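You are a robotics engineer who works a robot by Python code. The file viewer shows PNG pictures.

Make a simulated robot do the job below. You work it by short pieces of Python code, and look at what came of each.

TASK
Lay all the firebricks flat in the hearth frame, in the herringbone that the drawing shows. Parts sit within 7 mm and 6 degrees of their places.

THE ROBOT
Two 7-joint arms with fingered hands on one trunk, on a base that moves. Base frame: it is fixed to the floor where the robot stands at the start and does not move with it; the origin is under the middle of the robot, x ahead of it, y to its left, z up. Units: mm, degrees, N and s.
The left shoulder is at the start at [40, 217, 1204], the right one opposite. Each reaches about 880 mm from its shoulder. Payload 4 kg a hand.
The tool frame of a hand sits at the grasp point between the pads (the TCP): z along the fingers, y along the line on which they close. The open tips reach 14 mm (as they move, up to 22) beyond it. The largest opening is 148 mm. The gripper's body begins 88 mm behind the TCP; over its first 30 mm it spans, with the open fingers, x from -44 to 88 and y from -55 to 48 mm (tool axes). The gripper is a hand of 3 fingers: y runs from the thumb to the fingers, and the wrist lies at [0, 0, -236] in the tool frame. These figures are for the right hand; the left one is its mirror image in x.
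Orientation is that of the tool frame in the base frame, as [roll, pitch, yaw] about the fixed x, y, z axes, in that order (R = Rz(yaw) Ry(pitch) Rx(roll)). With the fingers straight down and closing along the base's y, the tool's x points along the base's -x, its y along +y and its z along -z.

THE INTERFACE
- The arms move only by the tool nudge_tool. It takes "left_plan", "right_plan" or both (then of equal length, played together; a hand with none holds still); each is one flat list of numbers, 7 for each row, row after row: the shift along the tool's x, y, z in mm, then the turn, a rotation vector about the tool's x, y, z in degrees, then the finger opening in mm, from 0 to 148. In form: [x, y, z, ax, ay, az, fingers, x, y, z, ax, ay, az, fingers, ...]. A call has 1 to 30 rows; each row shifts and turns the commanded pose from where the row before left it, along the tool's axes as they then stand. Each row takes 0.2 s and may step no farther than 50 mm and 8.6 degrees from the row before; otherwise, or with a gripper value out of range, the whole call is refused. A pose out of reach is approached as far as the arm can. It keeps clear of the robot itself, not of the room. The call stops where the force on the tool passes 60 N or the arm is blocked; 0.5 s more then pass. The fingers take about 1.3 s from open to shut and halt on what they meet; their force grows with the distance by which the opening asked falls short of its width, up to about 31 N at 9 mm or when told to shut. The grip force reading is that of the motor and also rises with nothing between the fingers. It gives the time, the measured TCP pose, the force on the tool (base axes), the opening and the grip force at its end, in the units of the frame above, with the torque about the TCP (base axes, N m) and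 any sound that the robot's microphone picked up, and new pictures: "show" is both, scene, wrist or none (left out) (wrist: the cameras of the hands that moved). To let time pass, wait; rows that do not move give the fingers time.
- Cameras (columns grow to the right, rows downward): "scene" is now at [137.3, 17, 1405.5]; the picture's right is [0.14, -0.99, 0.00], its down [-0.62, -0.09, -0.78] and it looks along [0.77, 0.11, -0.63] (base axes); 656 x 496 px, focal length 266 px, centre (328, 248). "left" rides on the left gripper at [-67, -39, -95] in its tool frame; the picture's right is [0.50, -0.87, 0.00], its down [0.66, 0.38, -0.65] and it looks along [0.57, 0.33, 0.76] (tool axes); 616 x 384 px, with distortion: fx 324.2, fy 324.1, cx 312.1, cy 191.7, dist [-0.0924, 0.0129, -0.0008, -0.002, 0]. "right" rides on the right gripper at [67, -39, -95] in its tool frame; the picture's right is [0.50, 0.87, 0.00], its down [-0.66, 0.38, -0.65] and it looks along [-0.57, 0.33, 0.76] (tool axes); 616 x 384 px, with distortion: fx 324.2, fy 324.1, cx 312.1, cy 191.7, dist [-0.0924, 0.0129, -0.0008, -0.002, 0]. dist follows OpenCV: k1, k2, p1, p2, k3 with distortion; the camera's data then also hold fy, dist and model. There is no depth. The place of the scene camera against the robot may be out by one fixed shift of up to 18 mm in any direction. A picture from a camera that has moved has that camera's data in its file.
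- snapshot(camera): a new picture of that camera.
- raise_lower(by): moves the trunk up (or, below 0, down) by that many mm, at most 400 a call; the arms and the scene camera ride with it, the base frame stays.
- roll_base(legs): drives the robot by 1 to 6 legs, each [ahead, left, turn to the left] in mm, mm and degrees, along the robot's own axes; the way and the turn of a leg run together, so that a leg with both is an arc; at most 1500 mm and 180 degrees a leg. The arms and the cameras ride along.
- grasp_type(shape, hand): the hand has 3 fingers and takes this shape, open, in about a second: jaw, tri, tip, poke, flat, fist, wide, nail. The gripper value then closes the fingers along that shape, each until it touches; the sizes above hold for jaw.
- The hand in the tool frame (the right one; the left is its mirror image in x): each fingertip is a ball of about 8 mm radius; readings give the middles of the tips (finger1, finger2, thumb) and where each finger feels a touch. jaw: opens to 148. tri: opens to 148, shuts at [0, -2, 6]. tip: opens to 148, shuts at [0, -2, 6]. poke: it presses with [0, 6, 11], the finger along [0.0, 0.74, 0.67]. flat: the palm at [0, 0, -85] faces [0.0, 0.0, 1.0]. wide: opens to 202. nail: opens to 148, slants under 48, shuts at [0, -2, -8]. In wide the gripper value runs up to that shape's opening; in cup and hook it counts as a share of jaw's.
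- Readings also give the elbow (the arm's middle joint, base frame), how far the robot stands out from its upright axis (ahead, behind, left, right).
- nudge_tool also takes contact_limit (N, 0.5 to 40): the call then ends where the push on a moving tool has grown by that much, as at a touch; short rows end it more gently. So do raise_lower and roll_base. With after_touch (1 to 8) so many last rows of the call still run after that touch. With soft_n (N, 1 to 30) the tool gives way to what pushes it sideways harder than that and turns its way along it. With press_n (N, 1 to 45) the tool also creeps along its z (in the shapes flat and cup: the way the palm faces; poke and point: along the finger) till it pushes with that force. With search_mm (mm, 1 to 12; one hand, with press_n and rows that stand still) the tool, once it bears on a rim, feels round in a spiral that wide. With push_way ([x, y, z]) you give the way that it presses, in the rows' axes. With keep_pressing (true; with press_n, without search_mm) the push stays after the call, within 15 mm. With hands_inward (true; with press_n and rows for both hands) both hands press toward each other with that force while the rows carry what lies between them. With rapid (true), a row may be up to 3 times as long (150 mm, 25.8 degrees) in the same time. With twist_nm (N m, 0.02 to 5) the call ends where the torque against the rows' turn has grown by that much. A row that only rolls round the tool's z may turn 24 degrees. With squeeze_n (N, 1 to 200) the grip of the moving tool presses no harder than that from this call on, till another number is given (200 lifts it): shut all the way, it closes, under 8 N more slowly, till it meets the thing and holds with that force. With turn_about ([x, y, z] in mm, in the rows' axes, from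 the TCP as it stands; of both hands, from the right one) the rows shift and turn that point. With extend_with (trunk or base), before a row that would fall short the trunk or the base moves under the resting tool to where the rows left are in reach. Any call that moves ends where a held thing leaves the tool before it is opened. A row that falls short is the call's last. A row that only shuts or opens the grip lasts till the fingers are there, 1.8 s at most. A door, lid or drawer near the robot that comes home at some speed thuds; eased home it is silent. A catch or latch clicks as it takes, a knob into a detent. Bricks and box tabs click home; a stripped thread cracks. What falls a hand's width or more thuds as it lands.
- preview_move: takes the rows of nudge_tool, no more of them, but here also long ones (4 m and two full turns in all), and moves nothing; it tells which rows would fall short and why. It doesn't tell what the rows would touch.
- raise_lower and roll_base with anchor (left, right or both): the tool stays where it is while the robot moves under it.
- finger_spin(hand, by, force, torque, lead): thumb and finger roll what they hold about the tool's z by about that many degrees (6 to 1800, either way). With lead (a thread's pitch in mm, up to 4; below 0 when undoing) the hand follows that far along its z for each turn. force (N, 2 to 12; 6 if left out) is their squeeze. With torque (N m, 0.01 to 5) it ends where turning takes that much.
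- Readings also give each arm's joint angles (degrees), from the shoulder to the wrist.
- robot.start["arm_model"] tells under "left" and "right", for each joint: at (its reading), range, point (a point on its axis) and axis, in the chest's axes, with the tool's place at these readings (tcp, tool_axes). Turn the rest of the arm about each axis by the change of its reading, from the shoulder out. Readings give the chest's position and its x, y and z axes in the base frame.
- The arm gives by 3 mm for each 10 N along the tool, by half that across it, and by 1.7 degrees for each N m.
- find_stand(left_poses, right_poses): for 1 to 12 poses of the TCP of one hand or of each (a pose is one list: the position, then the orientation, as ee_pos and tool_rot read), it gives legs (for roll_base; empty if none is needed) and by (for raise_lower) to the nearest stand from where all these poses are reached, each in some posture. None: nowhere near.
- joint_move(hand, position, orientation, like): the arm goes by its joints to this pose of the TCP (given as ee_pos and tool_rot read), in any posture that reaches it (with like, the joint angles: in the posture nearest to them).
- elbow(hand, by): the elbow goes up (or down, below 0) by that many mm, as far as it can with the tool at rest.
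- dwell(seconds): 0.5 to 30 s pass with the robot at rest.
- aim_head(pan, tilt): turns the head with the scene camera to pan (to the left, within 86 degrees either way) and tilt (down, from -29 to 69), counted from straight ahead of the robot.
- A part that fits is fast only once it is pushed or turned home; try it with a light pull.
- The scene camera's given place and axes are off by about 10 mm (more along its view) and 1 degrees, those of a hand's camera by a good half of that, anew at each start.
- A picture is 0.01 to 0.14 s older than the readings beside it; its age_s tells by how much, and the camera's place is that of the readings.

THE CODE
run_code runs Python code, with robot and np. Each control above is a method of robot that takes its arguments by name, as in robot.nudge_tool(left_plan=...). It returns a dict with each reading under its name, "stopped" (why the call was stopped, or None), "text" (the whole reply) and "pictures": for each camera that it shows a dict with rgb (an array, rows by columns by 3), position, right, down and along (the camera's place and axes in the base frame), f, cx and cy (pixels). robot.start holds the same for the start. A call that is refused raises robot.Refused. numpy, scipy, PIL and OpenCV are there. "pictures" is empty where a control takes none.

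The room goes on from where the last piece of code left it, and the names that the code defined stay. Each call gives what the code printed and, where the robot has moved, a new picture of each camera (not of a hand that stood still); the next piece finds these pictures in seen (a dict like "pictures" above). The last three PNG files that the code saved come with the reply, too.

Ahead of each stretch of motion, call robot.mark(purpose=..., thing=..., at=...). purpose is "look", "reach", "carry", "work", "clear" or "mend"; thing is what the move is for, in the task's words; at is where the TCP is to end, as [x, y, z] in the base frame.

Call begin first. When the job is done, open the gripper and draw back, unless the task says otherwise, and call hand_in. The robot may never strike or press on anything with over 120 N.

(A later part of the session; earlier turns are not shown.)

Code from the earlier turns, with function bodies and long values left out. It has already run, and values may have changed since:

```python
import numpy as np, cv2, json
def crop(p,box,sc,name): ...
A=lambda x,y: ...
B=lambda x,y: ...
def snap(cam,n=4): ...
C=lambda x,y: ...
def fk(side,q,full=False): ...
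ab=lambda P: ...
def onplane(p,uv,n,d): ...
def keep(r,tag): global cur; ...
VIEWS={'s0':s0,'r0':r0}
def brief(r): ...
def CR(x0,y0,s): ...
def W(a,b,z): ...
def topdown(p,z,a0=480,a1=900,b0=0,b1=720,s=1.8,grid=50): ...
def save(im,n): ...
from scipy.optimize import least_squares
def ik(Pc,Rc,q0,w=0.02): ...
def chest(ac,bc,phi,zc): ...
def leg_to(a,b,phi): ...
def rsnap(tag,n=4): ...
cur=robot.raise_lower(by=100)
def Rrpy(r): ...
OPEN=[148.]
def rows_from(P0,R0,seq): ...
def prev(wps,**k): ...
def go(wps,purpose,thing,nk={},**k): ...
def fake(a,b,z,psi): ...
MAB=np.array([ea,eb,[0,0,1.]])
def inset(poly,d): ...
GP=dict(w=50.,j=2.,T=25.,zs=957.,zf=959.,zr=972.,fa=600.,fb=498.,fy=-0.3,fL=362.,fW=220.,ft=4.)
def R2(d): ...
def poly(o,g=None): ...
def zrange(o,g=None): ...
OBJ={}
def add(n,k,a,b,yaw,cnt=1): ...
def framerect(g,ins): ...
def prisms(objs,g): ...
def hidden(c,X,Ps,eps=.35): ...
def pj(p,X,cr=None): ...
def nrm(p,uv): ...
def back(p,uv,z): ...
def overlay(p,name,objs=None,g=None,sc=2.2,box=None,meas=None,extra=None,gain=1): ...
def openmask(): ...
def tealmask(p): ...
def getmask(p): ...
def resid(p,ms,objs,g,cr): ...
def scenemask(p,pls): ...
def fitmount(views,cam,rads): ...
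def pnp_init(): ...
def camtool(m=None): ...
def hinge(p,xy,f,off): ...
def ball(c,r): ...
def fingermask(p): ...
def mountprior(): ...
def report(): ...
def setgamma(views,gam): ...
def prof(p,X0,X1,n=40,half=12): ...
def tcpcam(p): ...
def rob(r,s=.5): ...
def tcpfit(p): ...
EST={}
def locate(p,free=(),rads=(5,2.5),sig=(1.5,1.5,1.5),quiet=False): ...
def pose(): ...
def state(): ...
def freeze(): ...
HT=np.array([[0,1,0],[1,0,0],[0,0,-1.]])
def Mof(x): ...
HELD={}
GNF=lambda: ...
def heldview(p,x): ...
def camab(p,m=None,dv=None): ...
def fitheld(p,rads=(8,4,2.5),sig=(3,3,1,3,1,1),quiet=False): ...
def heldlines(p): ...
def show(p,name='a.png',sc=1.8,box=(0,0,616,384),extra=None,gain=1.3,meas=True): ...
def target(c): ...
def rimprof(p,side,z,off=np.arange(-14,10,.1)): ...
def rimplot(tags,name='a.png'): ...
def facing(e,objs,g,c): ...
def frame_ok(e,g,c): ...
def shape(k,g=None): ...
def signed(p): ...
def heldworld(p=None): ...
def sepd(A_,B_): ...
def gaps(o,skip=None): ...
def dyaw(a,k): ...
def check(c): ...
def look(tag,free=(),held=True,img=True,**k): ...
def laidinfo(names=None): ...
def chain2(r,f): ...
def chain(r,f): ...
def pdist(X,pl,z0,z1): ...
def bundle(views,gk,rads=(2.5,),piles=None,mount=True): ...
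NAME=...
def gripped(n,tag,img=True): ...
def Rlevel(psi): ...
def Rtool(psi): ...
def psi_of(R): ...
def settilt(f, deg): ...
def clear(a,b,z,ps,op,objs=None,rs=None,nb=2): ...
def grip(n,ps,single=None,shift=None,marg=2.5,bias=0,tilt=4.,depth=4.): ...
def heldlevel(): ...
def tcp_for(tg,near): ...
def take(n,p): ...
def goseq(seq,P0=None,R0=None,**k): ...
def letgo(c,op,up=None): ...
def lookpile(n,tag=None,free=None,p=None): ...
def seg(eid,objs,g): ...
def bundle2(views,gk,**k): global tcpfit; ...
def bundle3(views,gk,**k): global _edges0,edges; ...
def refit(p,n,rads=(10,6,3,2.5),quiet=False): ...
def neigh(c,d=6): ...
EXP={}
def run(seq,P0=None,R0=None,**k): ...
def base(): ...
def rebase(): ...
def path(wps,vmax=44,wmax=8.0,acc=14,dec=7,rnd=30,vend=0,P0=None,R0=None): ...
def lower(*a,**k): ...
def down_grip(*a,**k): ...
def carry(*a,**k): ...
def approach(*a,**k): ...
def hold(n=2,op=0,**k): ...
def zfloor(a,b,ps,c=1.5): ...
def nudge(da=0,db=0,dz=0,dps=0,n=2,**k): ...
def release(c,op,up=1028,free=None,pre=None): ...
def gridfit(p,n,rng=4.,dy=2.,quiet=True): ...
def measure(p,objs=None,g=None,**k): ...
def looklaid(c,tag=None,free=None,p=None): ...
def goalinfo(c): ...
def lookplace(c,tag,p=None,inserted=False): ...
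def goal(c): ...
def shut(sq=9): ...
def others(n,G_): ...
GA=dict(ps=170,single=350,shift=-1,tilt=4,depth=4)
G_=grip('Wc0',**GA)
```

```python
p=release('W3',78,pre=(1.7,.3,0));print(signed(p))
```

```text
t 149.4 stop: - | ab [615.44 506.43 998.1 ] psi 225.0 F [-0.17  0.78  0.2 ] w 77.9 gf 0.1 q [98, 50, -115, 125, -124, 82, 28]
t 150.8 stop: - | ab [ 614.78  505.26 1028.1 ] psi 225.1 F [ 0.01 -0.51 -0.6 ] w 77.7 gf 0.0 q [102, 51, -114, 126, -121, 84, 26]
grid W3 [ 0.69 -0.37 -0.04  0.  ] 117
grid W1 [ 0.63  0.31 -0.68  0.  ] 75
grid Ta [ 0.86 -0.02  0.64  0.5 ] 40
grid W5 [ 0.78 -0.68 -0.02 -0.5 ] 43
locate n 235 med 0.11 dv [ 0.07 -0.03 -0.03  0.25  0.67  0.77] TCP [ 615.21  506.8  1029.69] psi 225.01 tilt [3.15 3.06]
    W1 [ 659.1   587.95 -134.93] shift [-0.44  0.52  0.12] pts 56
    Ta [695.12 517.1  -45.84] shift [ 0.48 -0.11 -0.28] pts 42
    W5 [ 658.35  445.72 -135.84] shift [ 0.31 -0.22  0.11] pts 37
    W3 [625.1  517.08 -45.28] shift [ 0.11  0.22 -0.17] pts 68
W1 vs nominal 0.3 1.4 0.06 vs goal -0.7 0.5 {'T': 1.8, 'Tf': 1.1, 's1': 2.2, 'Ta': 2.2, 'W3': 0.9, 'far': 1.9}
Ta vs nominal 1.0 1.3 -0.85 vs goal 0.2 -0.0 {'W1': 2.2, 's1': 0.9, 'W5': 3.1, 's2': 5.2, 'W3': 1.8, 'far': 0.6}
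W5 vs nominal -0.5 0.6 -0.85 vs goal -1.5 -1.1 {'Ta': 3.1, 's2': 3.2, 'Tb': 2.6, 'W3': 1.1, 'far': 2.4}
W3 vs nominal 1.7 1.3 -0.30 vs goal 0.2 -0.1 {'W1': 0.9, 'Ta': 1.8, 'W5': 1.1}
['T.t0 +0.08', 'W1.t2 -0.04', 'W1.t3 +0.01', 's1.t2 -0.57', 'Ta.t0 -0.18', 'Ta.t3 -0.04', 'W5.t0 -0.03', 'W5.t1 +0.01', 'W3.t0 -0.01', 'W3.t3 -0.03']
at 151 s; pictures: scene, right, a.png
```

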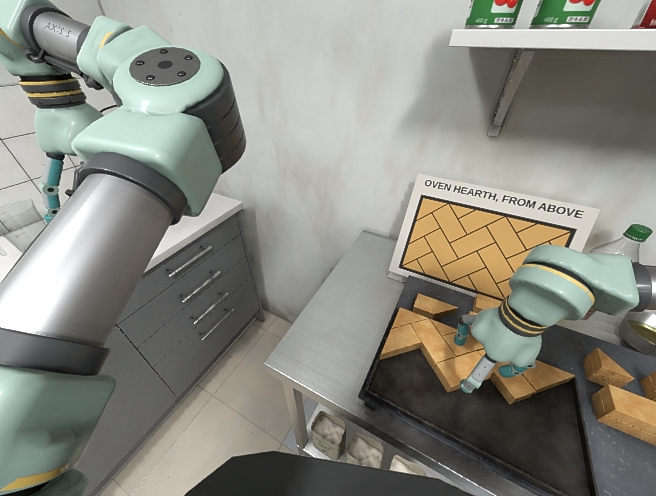

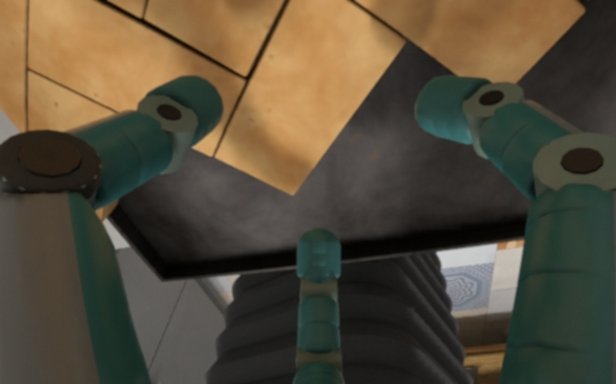

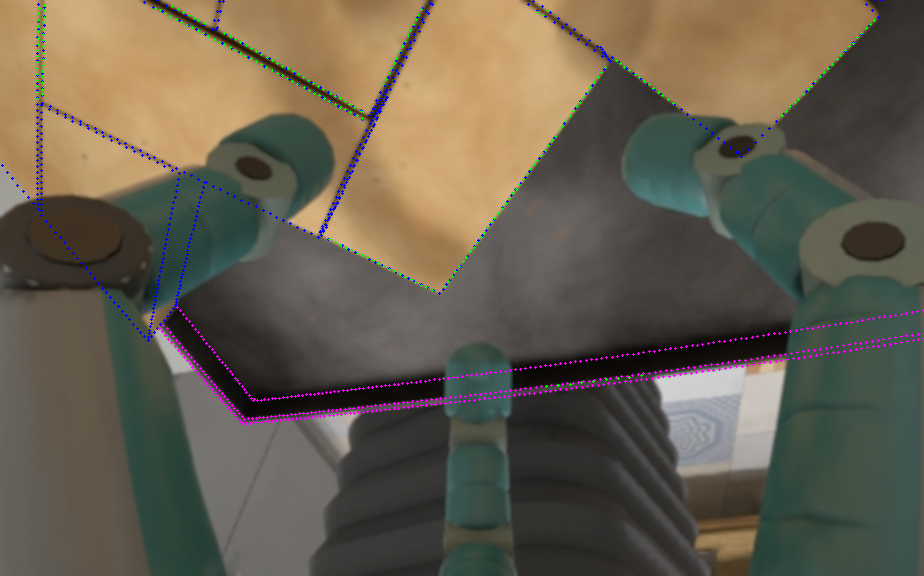

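```python
GA=dict(ps=180,single=0,tilt=4,depth=4);G_=grip('Wb1',**GA);print(np.array(G_),others('Wb1',G_));goalinfo('W2')
p=approach('Wb1',G_,zc=1048)
```

```text
[ 665.77  238.28 1006.12  179.83   76.  ] [(11.5, 'Wb0'), (11.5, 'Wb0'), (14.9, 'tc1')]
W2 goal vs nominal 1.8 1.0 0.02 {'Tf': 1.5, 'W1': 0.7, 'W3': 1.6}
stop error [ 0.59 -1.08  1.69] psi -0.02
t 153.6 stop: - | ab [ 664.58  237.42 1030.2 ] psi 179.9 F [ 0.44  0.81 -0.3 ] w 76.0 gf 0.1 q [108, 88, -116, 113, -124, 94, 18]
refit Wb1 [677.69 238.18 -89.88] shift [ 0.   -0.07  0.29] n 106 med 0.12 [('t0', 48), ('t1', 20), ('v1', 2), ('t2', 36)]
locate n 314 med 0.21 dv [ 0.03 -0.01 -0.04  0.19  0.77  0.27] TCP [ 665.42  238.27 1029.99] psi 179.85 tilt [4.06 0.2 ]
at 154 s; pictures: scene, right, a.png
```

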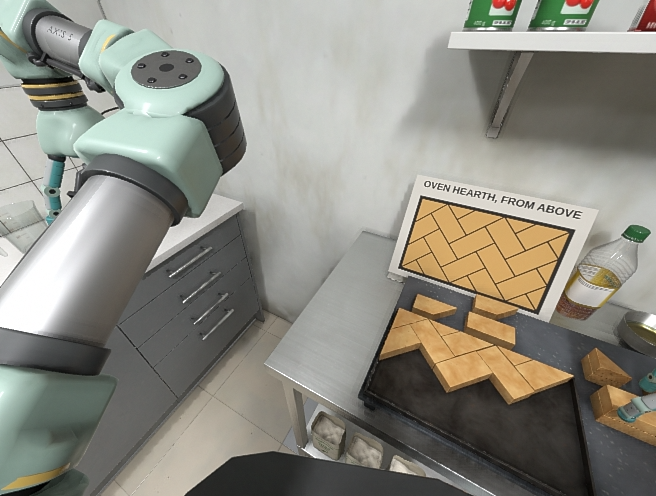

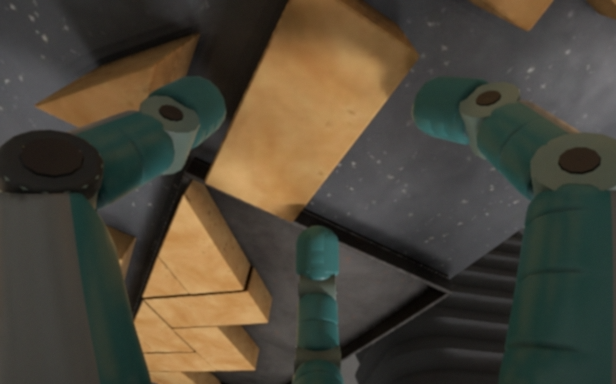

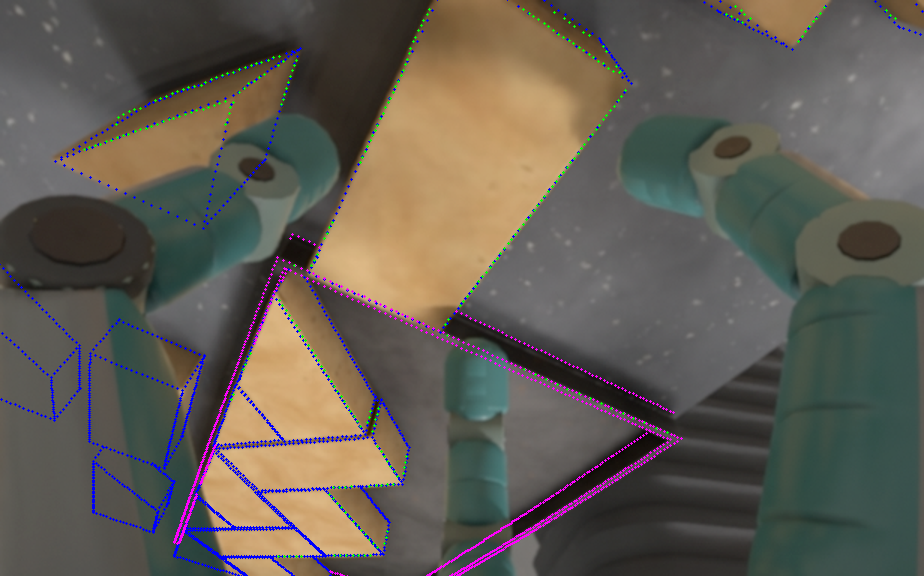

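```python
G_=grip('Wb1',**GA)
if down_grip('Wb1',G_):
    gripped('Wb1','g_Wb1',img=False);print(heldlevel(),'aim',np.array(G_))
    p=carry('W2',(-5,0),135,zc=1040)
```

```text
stop error [-0.35 -0.02 -0.11] psi 0.02
t 155.4 stop: - | ab [ 665.69  237.46 1004.3 ] psi 179.9 F [-0.33 -0.38  0.4 ] w 76.0 gf 0.0 q [104, 87, -117, 112, -124, 89, 21]
t 157.3 stop: - | ab [ 665.67  237.56 1004.2 ] psi 179.9 F [-0.7   0.87  0.8 ] w 57.2 gf 0.0 q [104, 87, -117, 112, -124, 89, 21]
  >> ['right_mean force: [-0.46, 0.15, 0.03]', 'right_touch: [[23.6, 7.8, 7.4], [-22.1, 8.7, 7.8], [-0.2, -41.0, 5.8]]']
t 158.6 stop: - | ab [ 664.46  238.42 1005.2 ] psi 179.9 F [-0.34 -0.79 -0.2 ] w 56.0 gf 0.1 q [104, 87, -117, 112, -124, 89, 21]
  >> ['right_mean force: [-0.39, 0.28, 0.09]', 'right_touch: [-, [-11.3, 3.2, 8.5], [-0.3, -46.6, 4.5]]']
t 160.6 stop: - | ab [ 665.37  238.93 1005.7 ] psi 179.9 F [-0.04  0.2   0.5 ] w 51.6 gf 9.6 q [104, 87, -117, 112, -124, 89, 21]
  >> ['right_mean force: [0.06, 0.03, -0.07]', 'right_touch: [-, [-0.9, 4.5, 4.3], [0.7, -47.3, 3.6]]']
tips [[13.1, 8.5, 2.2], [-1.5, 8.8, 3.4], [-0.1, -52.7, 5.9]]
held [-10.66   0.84 -25.59  90.42   0.62  -3.88] change [-0.39  0.84 -1.49  0.42  0.62  0.12] sd [0.57 0.25 0.49 0.6  0.48 0.65] n 71 med 0.49 [('t0', 4), ('t1', 15), ('b1', 16), ('t2', 11), ('t3', 25)]
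locate n 164 med 0.32 dv [ 0.01 -0.05  0.04  0.3   0.73 -0.25] TCP [ 666.27  239.76 1005.09] psi 179.94 tilt [ 4.03 -0.17]
(array([-12.42,   0.84, -24.78]), np.float64(90.39610638604402)) aim [ 665.8   238.09 1006.12  180.14   76.  ]
stop error [ 0.48  1.68 -0.33] psi -0.20
t 164.8 stop: - | ab [ 575.76  595.01 1016.7 ] psi 134.5 F [-0.01  0.51 -2.8 ] w 51.5 gf 9.1 q [92, 33, -103, 123, -128, 99, 126]
  >> ['right_touch: [-, [-0.7, 3.9, 4.1], [0.9, -47.3, 5.7]]']
held [-10.22   0.3  -25.36  91.04   0.86  -3.6 ] change [ 0.44 -0.54  0.23  0.62  0.24  0.28] sd [0.5  0.37 0.69 0.63 0.61 0.97] n 85 med 0.5 [('t1', 20), ('b1', 15), ('t2', 30), ('t3', 20)]
locate n 110 med 0.38 dv [ 0.05 -0.02 -0.03 -0.03 -0.4   0.7 ] TCP [ 576.17  594.45 1017.06] psi 134.46 tilt [ 3.03 -2.94]
    Tf [624.56 658.24 134.68] shift [-0.   -0.28 -0.01] pts 6
    W1 [ 659.19  587.86 -134.89] shift [ 0.09 -0.09  0.04] pts 8
    W3 [625.14 517.12 -45.3 ] shift [ 0.04  0.04 -0.01] pts 17
piece-goal da -5.5 db -1.8 dyaw 0.46 | bottom 31.2 over floor | tilt [0.11 0.97] gaps {'Tf': 6.2, 'W1': 3.4, 'W3': 3.8}
Tf vs nominal 1.1 1.0 -0.33 vs goal -0.2 0.5 {'T': 1.5, 'W1': 1.0, 'left': 0.1}
W1 vs nominal 0.4 1.4 0.10 vs goal -0.6 0.4 {'T': 1.7, 'Tf': 1.0, 's1': 2.1, 'Ta': 2.0, 'W3': 0.8, 'far': 1.8}
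W3 vs nominal 1.7 1.3 -0.31 vs goal 0.2 -0.0 {'W1': 0.8, 'Ta': 1.7, 'W5': 1.1}
at 165 s; pictures: scene, right, a.png
```

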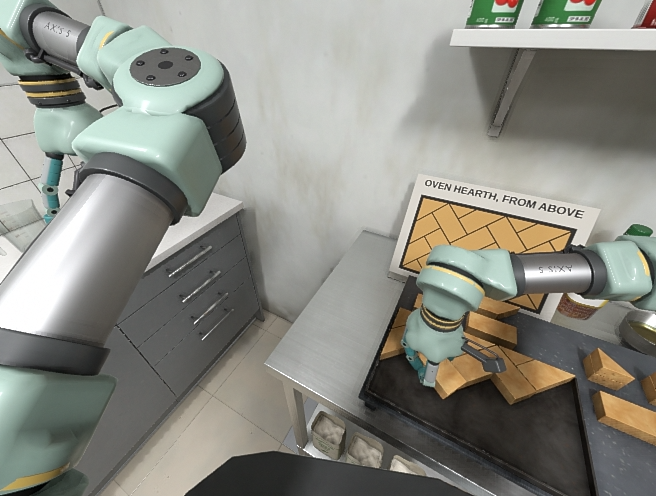

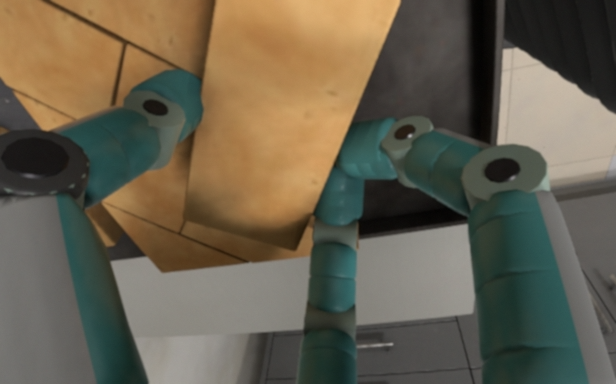

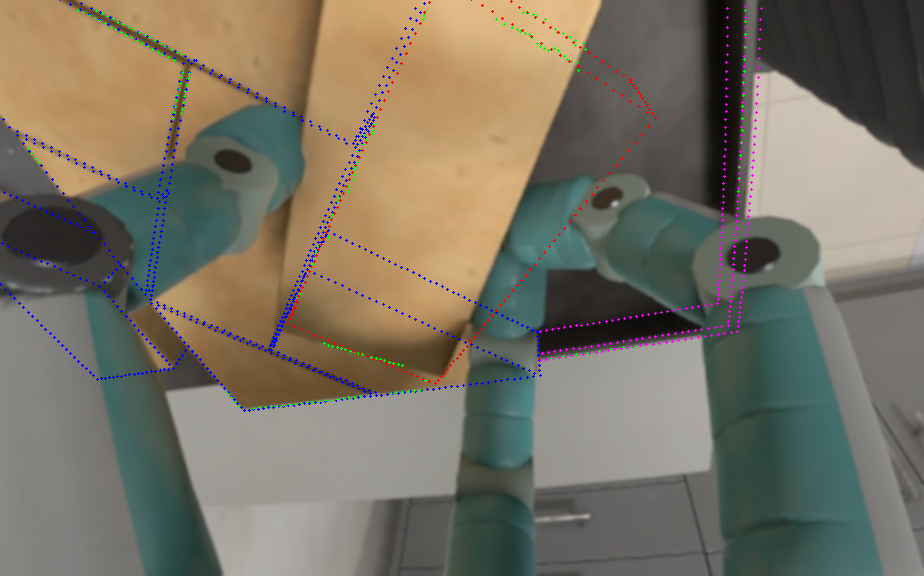

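```python
p=VIEWS['h_W2'];pl=shape('W');T_=25.
x0=np.array([-22,0,-25,90.4,0,-4.])
print(Mof(x0)[0]@np.c_[pl,np.full(4,T_)].T+np.array(x0[:3])[:,None], pj(heldview(p,x0),np.c_[pl,np.full(4,T_)]))
def ptline(q,X0,X1,uv):
    c,R=camab(q);n=np.r_[nrm(p,uv)[0],1];l=np.cross(R@(X0-c),R@(X1-c));return n@l/np.hypot(l[0],l[1])*324
V=np.c_[pl,np.full(4,T_)]
def f(x):
    q=heldview(p,x)
    return np.r_[pj(q,V[3])[0]-[183,219],pj(q,V[0])[0]-[295.5,249.5],ptline(q,V[2],V[3],[213,2]),ptline(q,V[2],V[3],[203,75]),ptline(q,V[0],V[1],[400,2]),ptline(q,V[0],V[1],[355,118]),(x-x0)/np.array([10,3,10,10,40,20])]
best=min((least_squares(f,x0+[0,0,0,0,t,0]) for t in (-30,0,30)),key=lambda r:r.cost);print(best.x,best.fun)
HELD['x']=best.x;p.pop('mask');fitheld(p,rads=(4,2.5),sig=(5,5,5,5,8,5));locate(p);show(p,sc=1.5);check('W2')
P,R=pose();Rm,t=Mof(HELD['x']);V8=np.r_[np.c_[pl,np.zeros(4)],V];print((V8@Rm.T+t)@(MAB@R@HT).T+MAB@P)
s=snap('scene');crop(s,(380,300,520,420),7,'b.png');crop(VIEWS['g_Wb1'],(0,0,616,384),1.2,'c.png')
```

```text
[[  0.54  -0.14 -48.03 -47.34]
 [-48.83  49.17  48.83 -49.17]
 [  1.64   1.59  -1.76  -1.71]] [[264.99 249.03]
 [406.6   58.34]
 [253.9  -39.87]
 [161.89 205.78]]
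[-21.49   5.66 -23.11 101.89  -4.09  -5.07] [ 0.51  0.29  0.62  0.39  0.57 -0.68 -1.19  2.46  0.05  1.89  0.19  1.15 -0.1  -0.05]
held [-20.98   4.78 -24.   101.77  -5.55  -6.08] change [ 0.51 -0.88 -0.89 -0.12 -1.46 -1.01] sd [0.33 0.97 0.49 0.25 0.92 1.  ] n 122 med 0.07 [('t0', 39), ('t2', 49), ('t3', 34)]
locate n 110 med 0.38 dv [ 0.06 -0.02 -0.03 -0.03 -0.4   0.7 ] TCP [ 576.17  594.45 1017.06] psi 134.46 tilt [ 3.03 -2.94]
piece-goal da -1.2 db -12.5 dyaw 11.39 | bottom 33.4 over floor | tilt [-2.71 -5.27] gaps {'W1': -5.5, 'W3': -14.5}
[[ 595.65  628.8   999.98]
 [ 541.71  547.6   989.9 ]
 [ 581.73  521.09  989.35]
 [ 635.66  602.29  999.43]
 [ 594.46  626.5  1024.85]
 [ 540.53  545.3  1014.77]
 [ 580.54  518.79 1014.22]
 [ 634.48  599.99 1024.3 ]]
scene diff 1.1571749519609995 [array([ 403.2,  566.8, 1505.9]), array([ 403.2,  566.8, 1505.9])]
at 165 s; pictures: a.png, b.png, c.png
```

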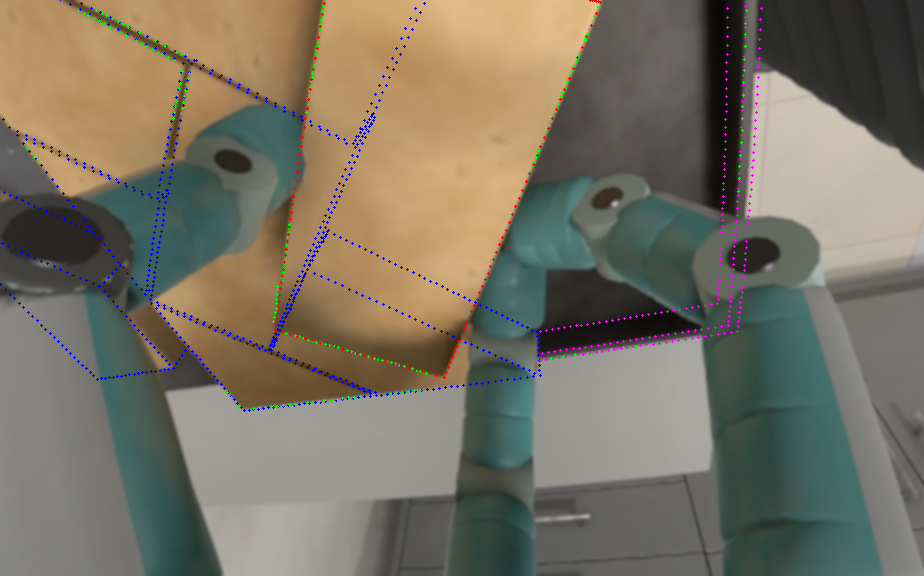

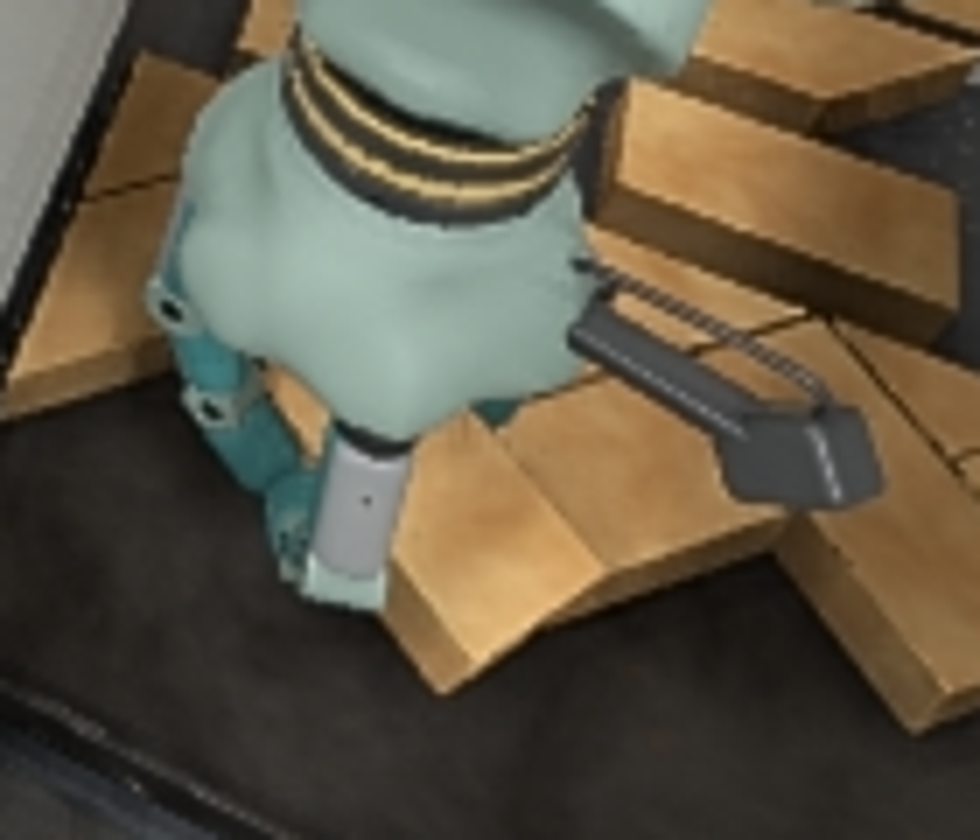

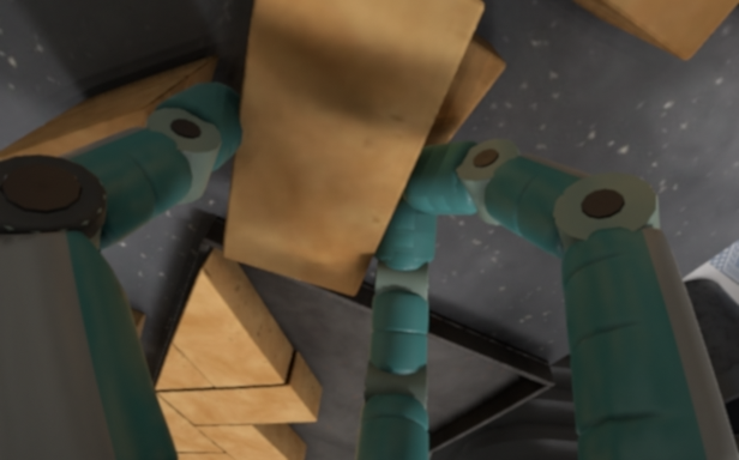

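```python
rebase();P,R=pose();Q=MAB@P
a,b,ps=tcp_for(goal('W2'),123);print(a,b,ps)
go([(Q[0]-2,Q[1]+3,Q[2]+3,psi_of(R)-2,0),(a-5.5,b,Q[2]+2,ps,0),(a-5.5,b,Q[2]-1,ps,0)],'mend','whole firebrick',acc=8,rnd=3,wmax=5)
p=rsnap('h2_W2');p['objs']=OBJ;fitheld(p,rads=(8,4,2.5),sig=(2,2,1.5,2,4,1.5));locate(p,free=neigh('W2'),sig=(.5,.5,.4),rads=(4,2.5));show(p,sc=1.5);check('W2');print(cur['right_fingertips'])
```

```text
stop error [-0.55 -2.5   0.48] psi -0.17
581.5912466143988 608.9920664511313 123.1006977448354
t 167.0 stop: - | ab [ 575.91  608.86 1015.8 ] psi 123.3 F [ 0.48 -0.82 -3.8 ] w 51.5 gf 9.0 q [90, 30, -101, 120, -128, 102, 135]
  >> ['right_touch: [-, [-1.2, 3.7, 3.2], [0.8, -46.8, 5.1]]']
held [-20.98   4.5  -24.25 101.76  -5.76  -5.79] change [-0.01 -0.28 -0.25 -0.   -0.22  0.29] sd [0.32 0.82 0.41 0.21 0.83 0.96] n 119 med 0.06 [('t0', 39), ('t2', 49), ('t3', 31)]
locate n 120 med 0.37 dv [ 0.02 -0.01 -0.02  0.09 -0.23  0.14] TCP [ 576.65  608.91 1015.53] psi 123.24 tilt [ 1.98 -3.29]
    Tf [624.59 657.99 134.78] shift [ 0.03 -0.25  0.1 ] pts 10
    W1 [ 659.21  587.84 -134.88] shift [ 0.02 -0.02  0.01] pts 7
    W3 [624.96 516.94 -45.37] shift [-0.19 -0.18 -0.08] pts 24
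piece-goal da -4.7 db 0.1 dyaw 0.14 | bottom 31.4 over floor | tilt [-3.61 -4.7 ] gaps {'Tf': 4.4, 'W1': 4.2, 'W3': 4.7}
[[13.1, 8.5, 2.2], [0.1, 8.5, 4.1], [-0.1, -52.7, 5.9]]
at 167 s; pictures: scene, right, a.png
```

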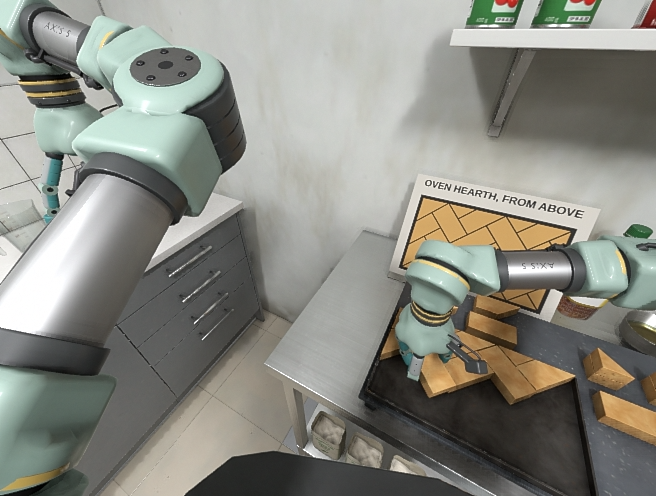

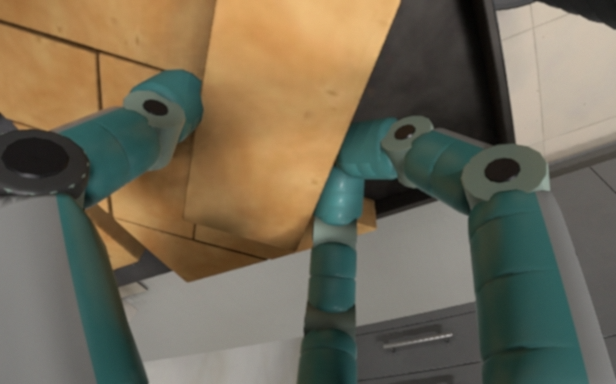

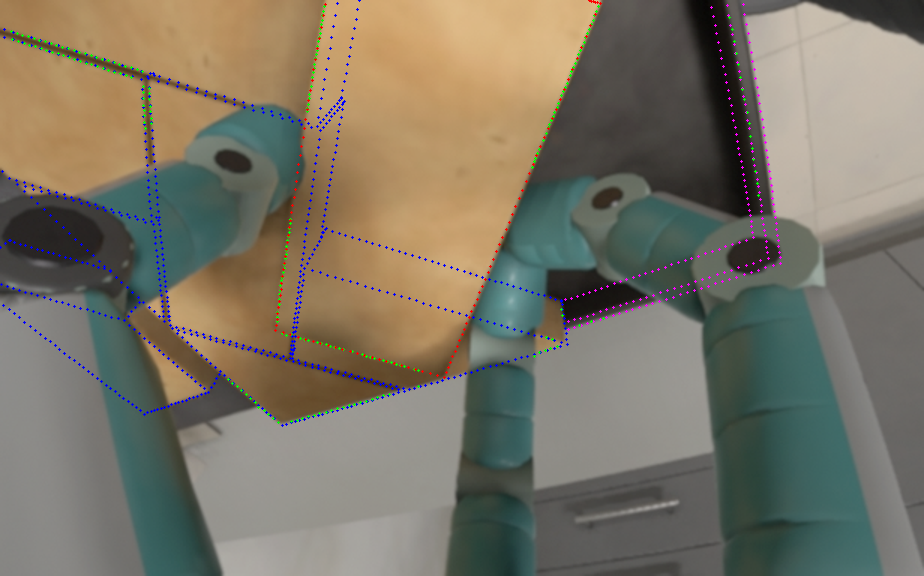

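```python
p=lower('W2',np.array([-4.5,0.]),zin=1001.5)
```

```text
stop error [ 0.56 -0.08 -0.39] psi 0.14
end [581.37 608.84] 997.8999999999962 in 1001.5 drop 13.9
t 168.8 stop: - | ab [581.08 608.66 997.2 ] psi 123.3 F [ 0.    0.92 -2.  ] w 51.5 gf 8.8 q [88, 30, -102, 118, -129, 100, 135]
  >> ['right_touch: [-, [-0.7, 4.8, 3.9], [1.3, -47.4, 5.0]]']
held [-21.04   4.44 -24.33 101.62  -5.86  -5.79] change [-0.06 -0.06 -0.08 -0.15 -0.1  -0.  ] sd [0.15 0.42 0.22 0.15 0.34 0.38] n 117 med 0.1 [('t0', 39), ('t2', 48), ('t3', 30)]
locate n 122 med 0.31 dv [ 0.05 -0.04 -0.    0.39  0.32  0.29] TCP [581.81 609.07 997.83] psi 123.29 tilt [ 2.01 -3.28]
    Tf [624.59 657.79 134.83] shift [-0.   -0.2   0.06] pts 16
    W1 [ 659.26  587.79 -134.85] shift [ 0.05 -0.05  0.02] pts 7
    W3 [624.95 516.94 -45.39] shift [-0.   -0.   -0.02] pts 19
piece-goal da 0.5 db 0.3 dyaw 0.05 | bottom 13.7 over floor | tilt [-3.71 -4.77] gaps {'Tf': 0.5, 'W1': 0.6, 'W3': 1.2}
Tf vs nominal 1.2 0.6 -0.18 vs goal -0.2 0.0 {'T': 1.8, 'W1': 0.8, 'left': 0.6}
W1 vs nominal 0.5 1.3 0.14 vs goal -0.6 0.4 {'T': 1.7, 'Tf': 0.8, 's1': 2.0, 'Ta': 1.9, 'W3': 1.0, 'far': 1.8}
W3 vs nominal 1.5 1.2 -0.40 vs goal 0.0 -0.2 {'W1': 1.0, 'Ta': 2.1, 'W5': 1.2}
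at 169 s; pictures: scene, right, a.png
```

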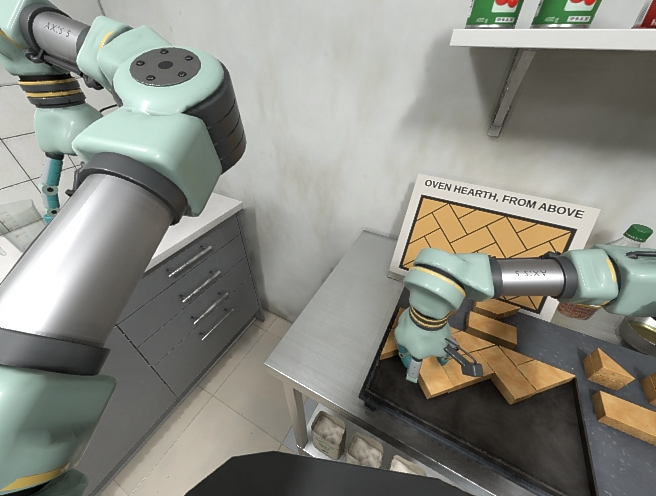

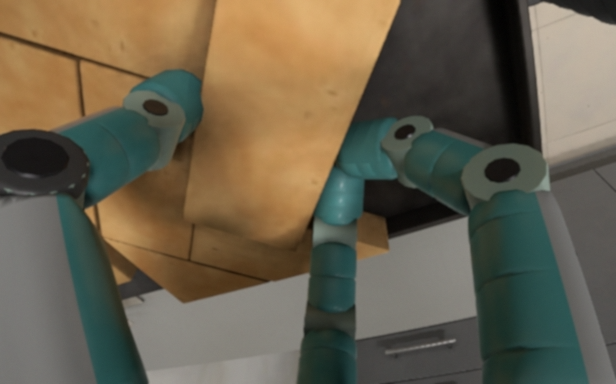

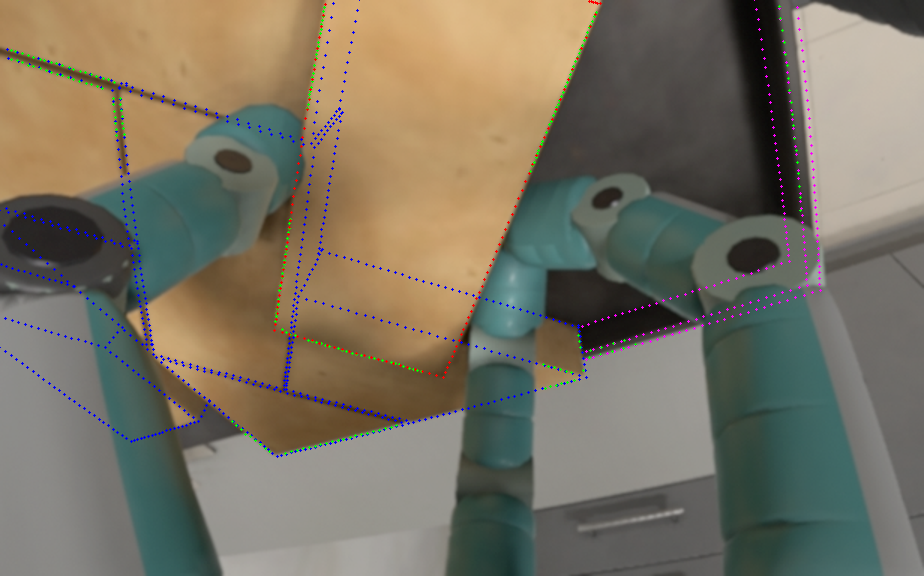

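```python
def release(c,op,up=1028,free=None,pre=None,flow=False):
    P0,R0=pose();P,R=P0,R0;seq=[]
    if pre is not None: P=P0+W(*pre);seq=[(P0+W(*pre)*.6,R,0),(P,R,0)];EST.update(P=P,R=R,t=cur['time_s'])
    o,_=heldworld();freeze();Q=MAB@P;ps=psi_of(R)
    robot.mark(purpose='clear',thing=NAME[o['k']],at=list(map(float,W(Q[0],Q[1],up))))
    if flow:
        zs_=[.2,.8,4,11,20,up-Q[2]-3,up-Q[2]];run(seq+[(P+W(0,0,z),R,op) for z in zs_],P0,R0)
    else:
        run(seq+[(P,R,op)],P0,R0);run(path([(Q[0],Q[1],up,ps,op)],acc=9))
    OBJ[c]=dict(k=o['k'],a=o['a'],b=o['b'],yaw=o['yaw'],laid=True,lv=0,pile=c);HELD.clear()
    return looklaid(c,free=free)
p=release('W2',98,flow=True);print(signed(p))
```

```text
t 171.8 stop: - | ab [ 582.67  610.75 1026.6 ] psi 123.4 F [ 0.18 -0.37  0.3 ] w 101.1 gf 0.1 q [92, 30, -101, 119, -126, 102, 134]
grid W2 [ 0.71 -0.7  -0.37  0.  ] 104
grid Tf [ 0.39  0.31 -0.02  0.5 ] 122
grid W1 [ 0.54  0.64 -0.35 -0.5 ] 94
grid W3 [ 0.7  -0.02  0.31  0.  ] 53
locate n 254 med 0.2 dv [-0.01  0.01  0.01 -0.64 -0.28  0.72] TCP [ 581.54  610.3  1027.18] psi 123.32 tilt [ 1.98 -3.47]
    Tf [625.29 658.07 135.23] shift [ 0.22  0.18 -0.07] pts 43
    W1 [ 659.78  587.56 -135.43] shift [-0.13  0.14 -0.08] pts 8
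    W3 [625.01 516.8  -45.39] shift [ 0.05 -0.33 -0.  ] pts 37
    W2 [ 589.93  587.17 -134.63] shift [ 0.16 -0.16  0.11] pts 58
Tf vs nominal 1.9 0.9 0.22 vs goal 0.5 0.3 {'T': 0.9, 'W1': 1.2, 'W2': 2.2, 'left': 0.5}
W1 vs nominal 1.0 1.1 -0.44 vs goal -0.0 0.1 {'T': 1.4, 'Tf': 1.2, 's1': 1.1, 'Ta': 1.8, 'W3': 1.4, 'W2': 0.7, 'far': 1.1}
W3 vs nominal 1.6 1.0 -0.40 vs goal 0.1 -0.3 {'W1': 1.4, 'Ta': 2.1, 'W5': 1.0, 'W2': 1.1}
W2 vs nominal 1.9 0.7 0.36 vs goal -0.0 -0.3 {'Tf': 2.2, 'W1': 0.7, 'W3': 1.1}
['T.t1 +0.30', 'T.t2 -0.44', 'Tf.t1 -0.01', 'Tf.t2 -0.14', 'W1.t2 -0.04', 'Ta.t0 -0.04', 'Ta.t3 +0.16', 'W3.t2 -0.01', 'W3.t3 -0.03', 'W2.t0 -0.05', 'W2.t2 -0.14']
at 172 s; pictures: scene, right, a.png
```

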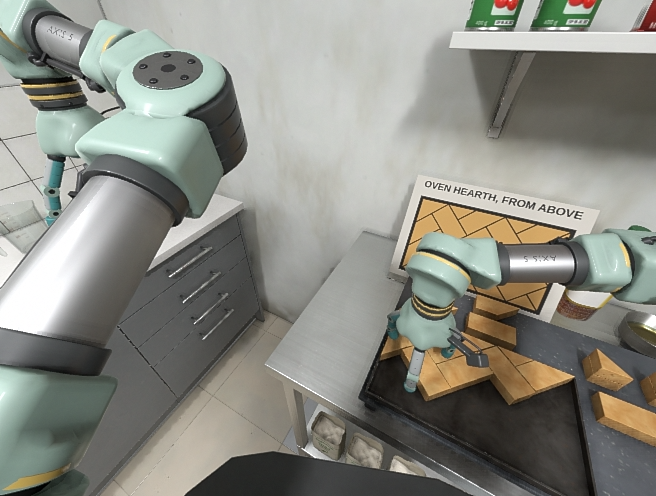

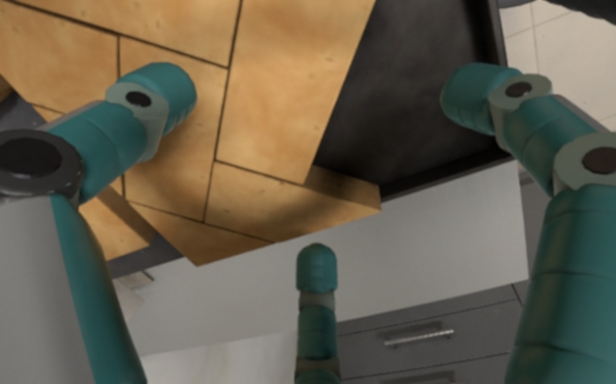

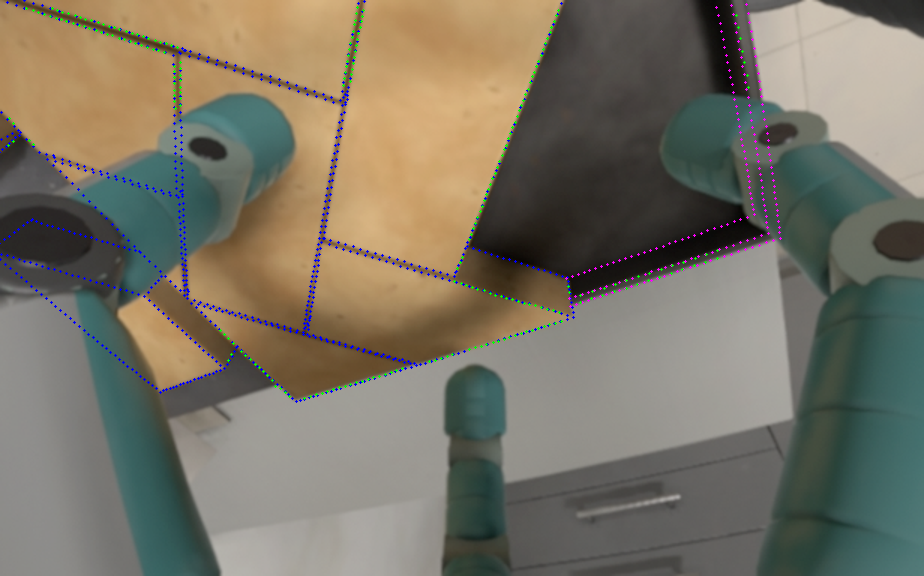

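```python
GRIPV=[0]
def hold(n=2,op=None,**k):
    op=OPEN[0] if op is None else op
    P,R=pose();e=dict(EXP);was=e.get('t')==cur['time_s'];r=run([(P,R,op)]*n,**k)
    if was: EXP.update(P=e['P'],R=e['R'])
    return r
def shut(sq=9):
    big=OPEN[0]>60
    hold(4 if big else 2,op=48 if big else 0,squeeze_n=sq)
    if cur['right_gripper_force']<.6*sq: hold(2)
    print('tips',cur['right_fingertips']);return cur['right_gripper_force']>=.6*sq
# carrying and lowering keep the grip's opening as it is
_run2=run
def run(seq,P0=None,R0=None,**k):
    if HELD: seq=[(P,R,OPEN[0] if g<=OPEN[0]+1e-6 else g) for P,R,g in seq]
    return _run2(seq,P0,R0,**k)
goalinfo('s6')
GA=dict(ps=135,marg=4,depth=4.5);G_=grip('tc1',**GA);print(np.array(G_),others('tc1',G_))
p=approach('tc1',G_,zc=1048,free=['Wb0'])
```

```text
s6 goal vs nominal 0.8 2.4 0.00 {'Tb': 1.1, 'far': 2.4, 'right': 3.8}
[ 750.07  275.71 1008.6   136.03   36.13] [(15.7, 'tc0'), (15.7, 'tc0'), (15.8, 'tc0')]
stop error [-0.28  1.23 -0.82] psi 0.03
t 175.5 stop: - | ab [ 746.65  273.13 1030.4 ] psi 135.7 F [ 0.13  0.34 -0.6 ] w 35.6 gf 0.1 q [101, 72, -111, 92, -116, 94, 56]
refit tc1 [750.59 275.51 -89.42] shift [ 0.21  0.1  -0.45] n 56 med 0.17 [('t0', 14), ('t1', 17), ('v1', 2), ('t2', 23)]
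refit Wb0 [677.55 237.84 -90.32] shift [-0.17 -0.27 -0.46] n 56 med 0.34 [('t0', 23), ('t2', 24), ('b2', 3), ('t3', 6)]
locate n 255 med 0.27 dv [-0.03  0.03  0.02 -0.13 -0.15  0.23] TCP [ 747.25  272.58 1031.21] psi 135.75 tilt [ 0.15 -0.22]
at 176 s; pictures: scene, right, a.png
```

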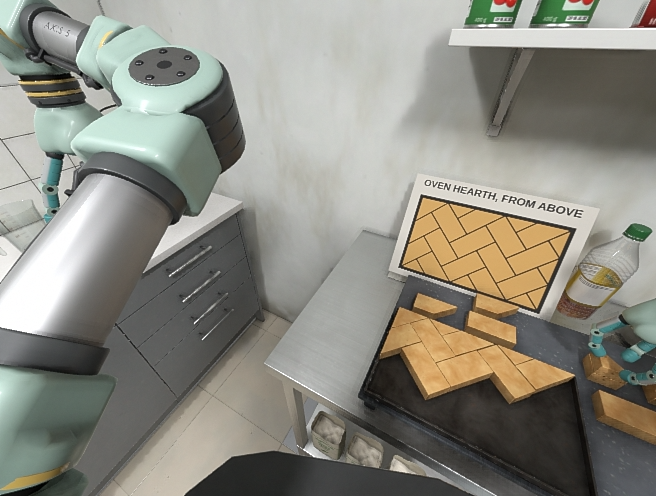

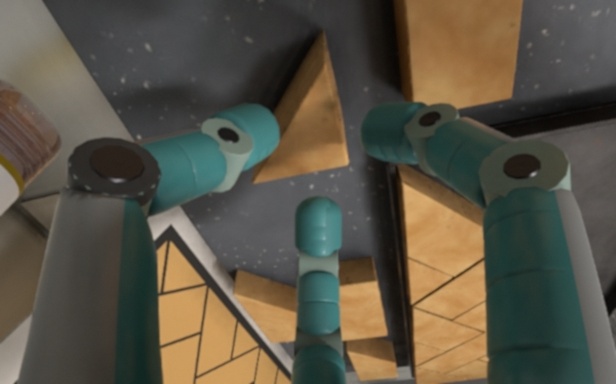

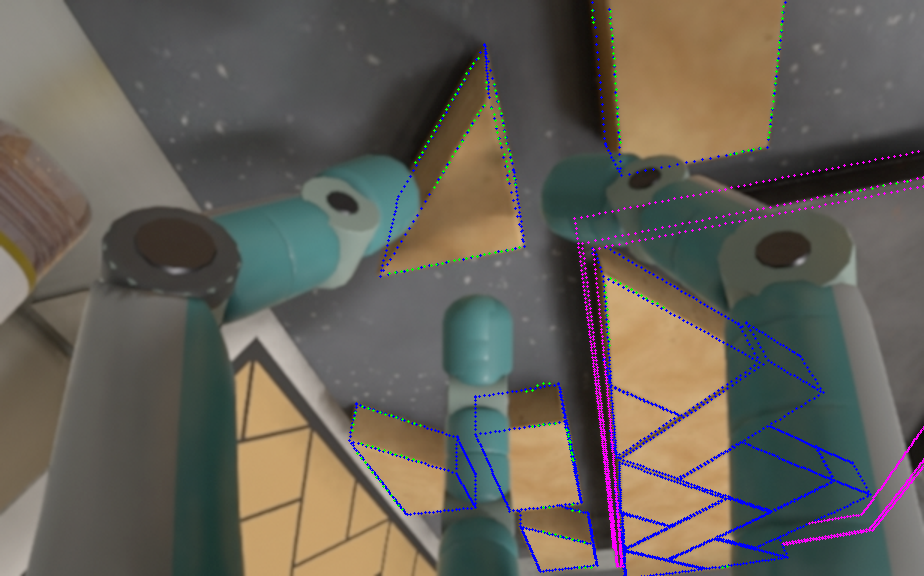

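```python
G_=grip('tc1',**GA)
if down_grip('tc1',G_,sq=8):
    gripped('tc1','g_tc1',img=False);print(heldlevel(),'aim',np.array(G_))
    p=carry('s6',(-5,0),90,zc=1038)
```

```text
stop error [-2.82 -3.13  1.11] psi -0.28
t 177.0 stop: - | ab [ 750.43  276.92 1008.7 ] psi 135.4 F [-0.63  0.07 -0.1 ] w 35.6 gf 0.1 q [97, 70, -111, 90, -114, 90, 58]
t 178.4 stop: - | ab [ 749.97  275.29 1007.5 ] psi 135.4 F [ 0.3   0.99 -0.6 ] w 23.1 gf 5.5 q [97, 70, -111, 90, -114, 90, 58]
  >> ['right_mean force: [-0.07, -0.04, -0.02]', 'right_touch: [[13.8, 7.0, 6.1], [-13.5, 6.2, 6.5], [-0.2, -13.6, 5.9]]']
tips [[18.8, 10.7, 6.6], [-18.2, 11.3, 6.6], [0.2, -19.1, 5.6]]
held [  0.95  -0.08 -25.1  135.27  -0.09   0.57] change [ 1.38 -0.08  0.7   0.27 -0.09  0.57] sd [0.42 0.65 0.71 0.66 0.64 0.47] n 77 med 0.3 [('t0', 10), ('b0', 10), ('t1', 19), ('b1', 23), ('t2', 15)]
locate n 193 med 0.33 dv [-0.02  0.03 -0.06  0.49  0.28  0.87] TCP [ 750.89  275.99 1007.86] psi 135.29 tilt [-0.16  0.32]
(array([  0.95,  -0.08, -25.1 ]), np.float64(135.26448539268608)) aim [ 750.35  275.85 1008.6   135.47   36.13]
stop error [ 0.54  0.15 -0.04] psi -0.18
t 181.3 stop: - | ab [ 671.09  338.53 1017.1 ] psi 89.9 F [-0.05  0.71 -1.3 ] w 23.2 gf 7.1 q [96, 73, -107, 114, -122, 95, 123]
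  >> ['right_touch: [[14.1, 7.3, 5.8], [-13.9, 5.5, 6.8], [-1.0, -14.0, 5.3]]']
held [  0.7   -0.08 -25.12 135.01  -0.09   0.32] change [-0.25 -0.   -0.02 -0.25 -0.01 -0.25] sd [0.21 0.42 0.28 0.53 0.29 0.28] n 79 med 0.35 [('t0', 11), ('b0', 11), ('t1', 19), ('b1', 23), ('t2', 15)]
locate n 261 med 0.27 dv [ 0.03  0.03 -0.01  0.4   0.35  0.29] TCP [ 671.61  339.   1016.78] psi 89.87 tilt [-0.01  0.03]
    Tb [695.13 376.02 -45.58] shift [-0.17  0.    0.01] pts 3
piece-goal da -5.6 db 1.5 dyaw 0.06 | bottom 30.4 over floor | tilt [-0.08  0.48] gaps {'Tb': 4.0, 'far': 8.0, 'right': 5.3}
Tb vs nominal 0.9 1.6 -0.59 vs goal 0.2 -0.5 {'W5': 2.5, 's2': 0.5, 'far': 0.6, 'right': 4.3}
at 181 s; pictures: scene, right, a.png
```

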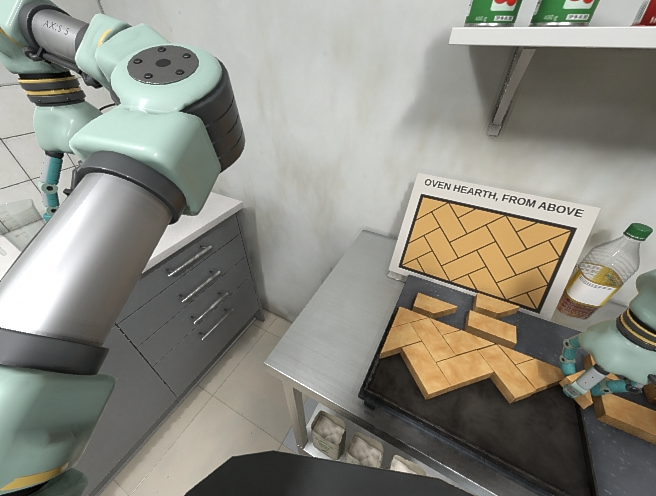

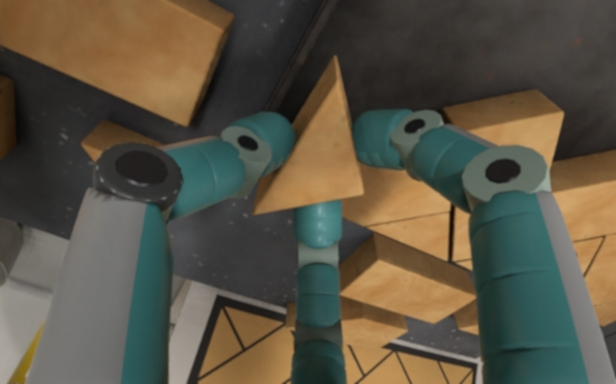

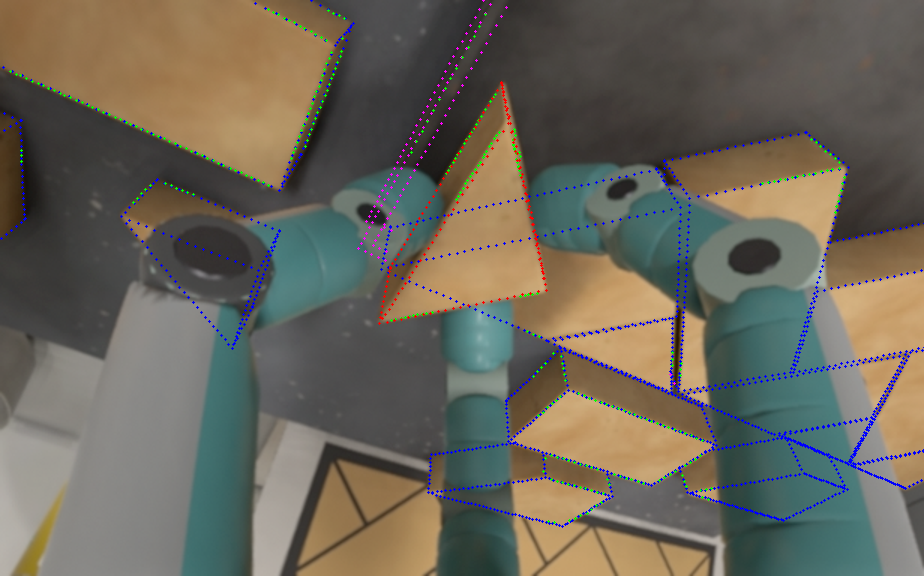

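```python
p=lower('s6',np.array([-3.5,0.]),push=(.7,-.7))
```

```text
stop error [-0.64  1.52 -0.12] psi 0.12
end [677.95 336.84] 1001.8999999999971 in 1008.9058328044064 drop 15.5
t 183.0 stop: - | ab [ 678.37  335.62 1001.4 ] psi 89.9 F [-0.27 -1.59 -0.7 ] w 22.9 gf 7.7 q [94, 72, -107, 112, -121, 92, 123]
  >> ['right_touch: [[13.8, 7.4, 6.0], [-13.9, 6.2, 6.0], [-0.4, -13.9, 5.6]]']
held [  0.17  -0.03 -25.07 135.57  -0.13   0.44] change [-0.72  0.05  0.04  0.37 -0.04 -0.07] sd [0.29 0.54 0.29 0.57 0.29 0.29] n 45 med 0.19 [('t0', 12), ('t1', 18), ('t2', 15)]
locate n 260 med 0.24 dv [ 0.04  0.08  0.   -0.3   0.25  0.65] TCP [ 677.94  337.   1001.59] psi 89.91 tilt [-0.02  0.05]
    Tb [694.98 376.02 -45.58] shift [-0.15  0.    0.01] pts 6
piece-goal da 0.7 db -0.7 dyaw 0.19 | bottom 15.2 over floor | tilt [-0.08  0.44] gaps {'Tb': 0.8, 'far': 1.7, 'right': 3.0}
Tb vs nominal 0.8 1.6 -0.59 vs goal 0.1 -0.5 {'W5': 2.4, 's2': 0.6, 'far': 0.8, 'right': 4.3}
at 183 s; pictures: scene, right, a.png
```

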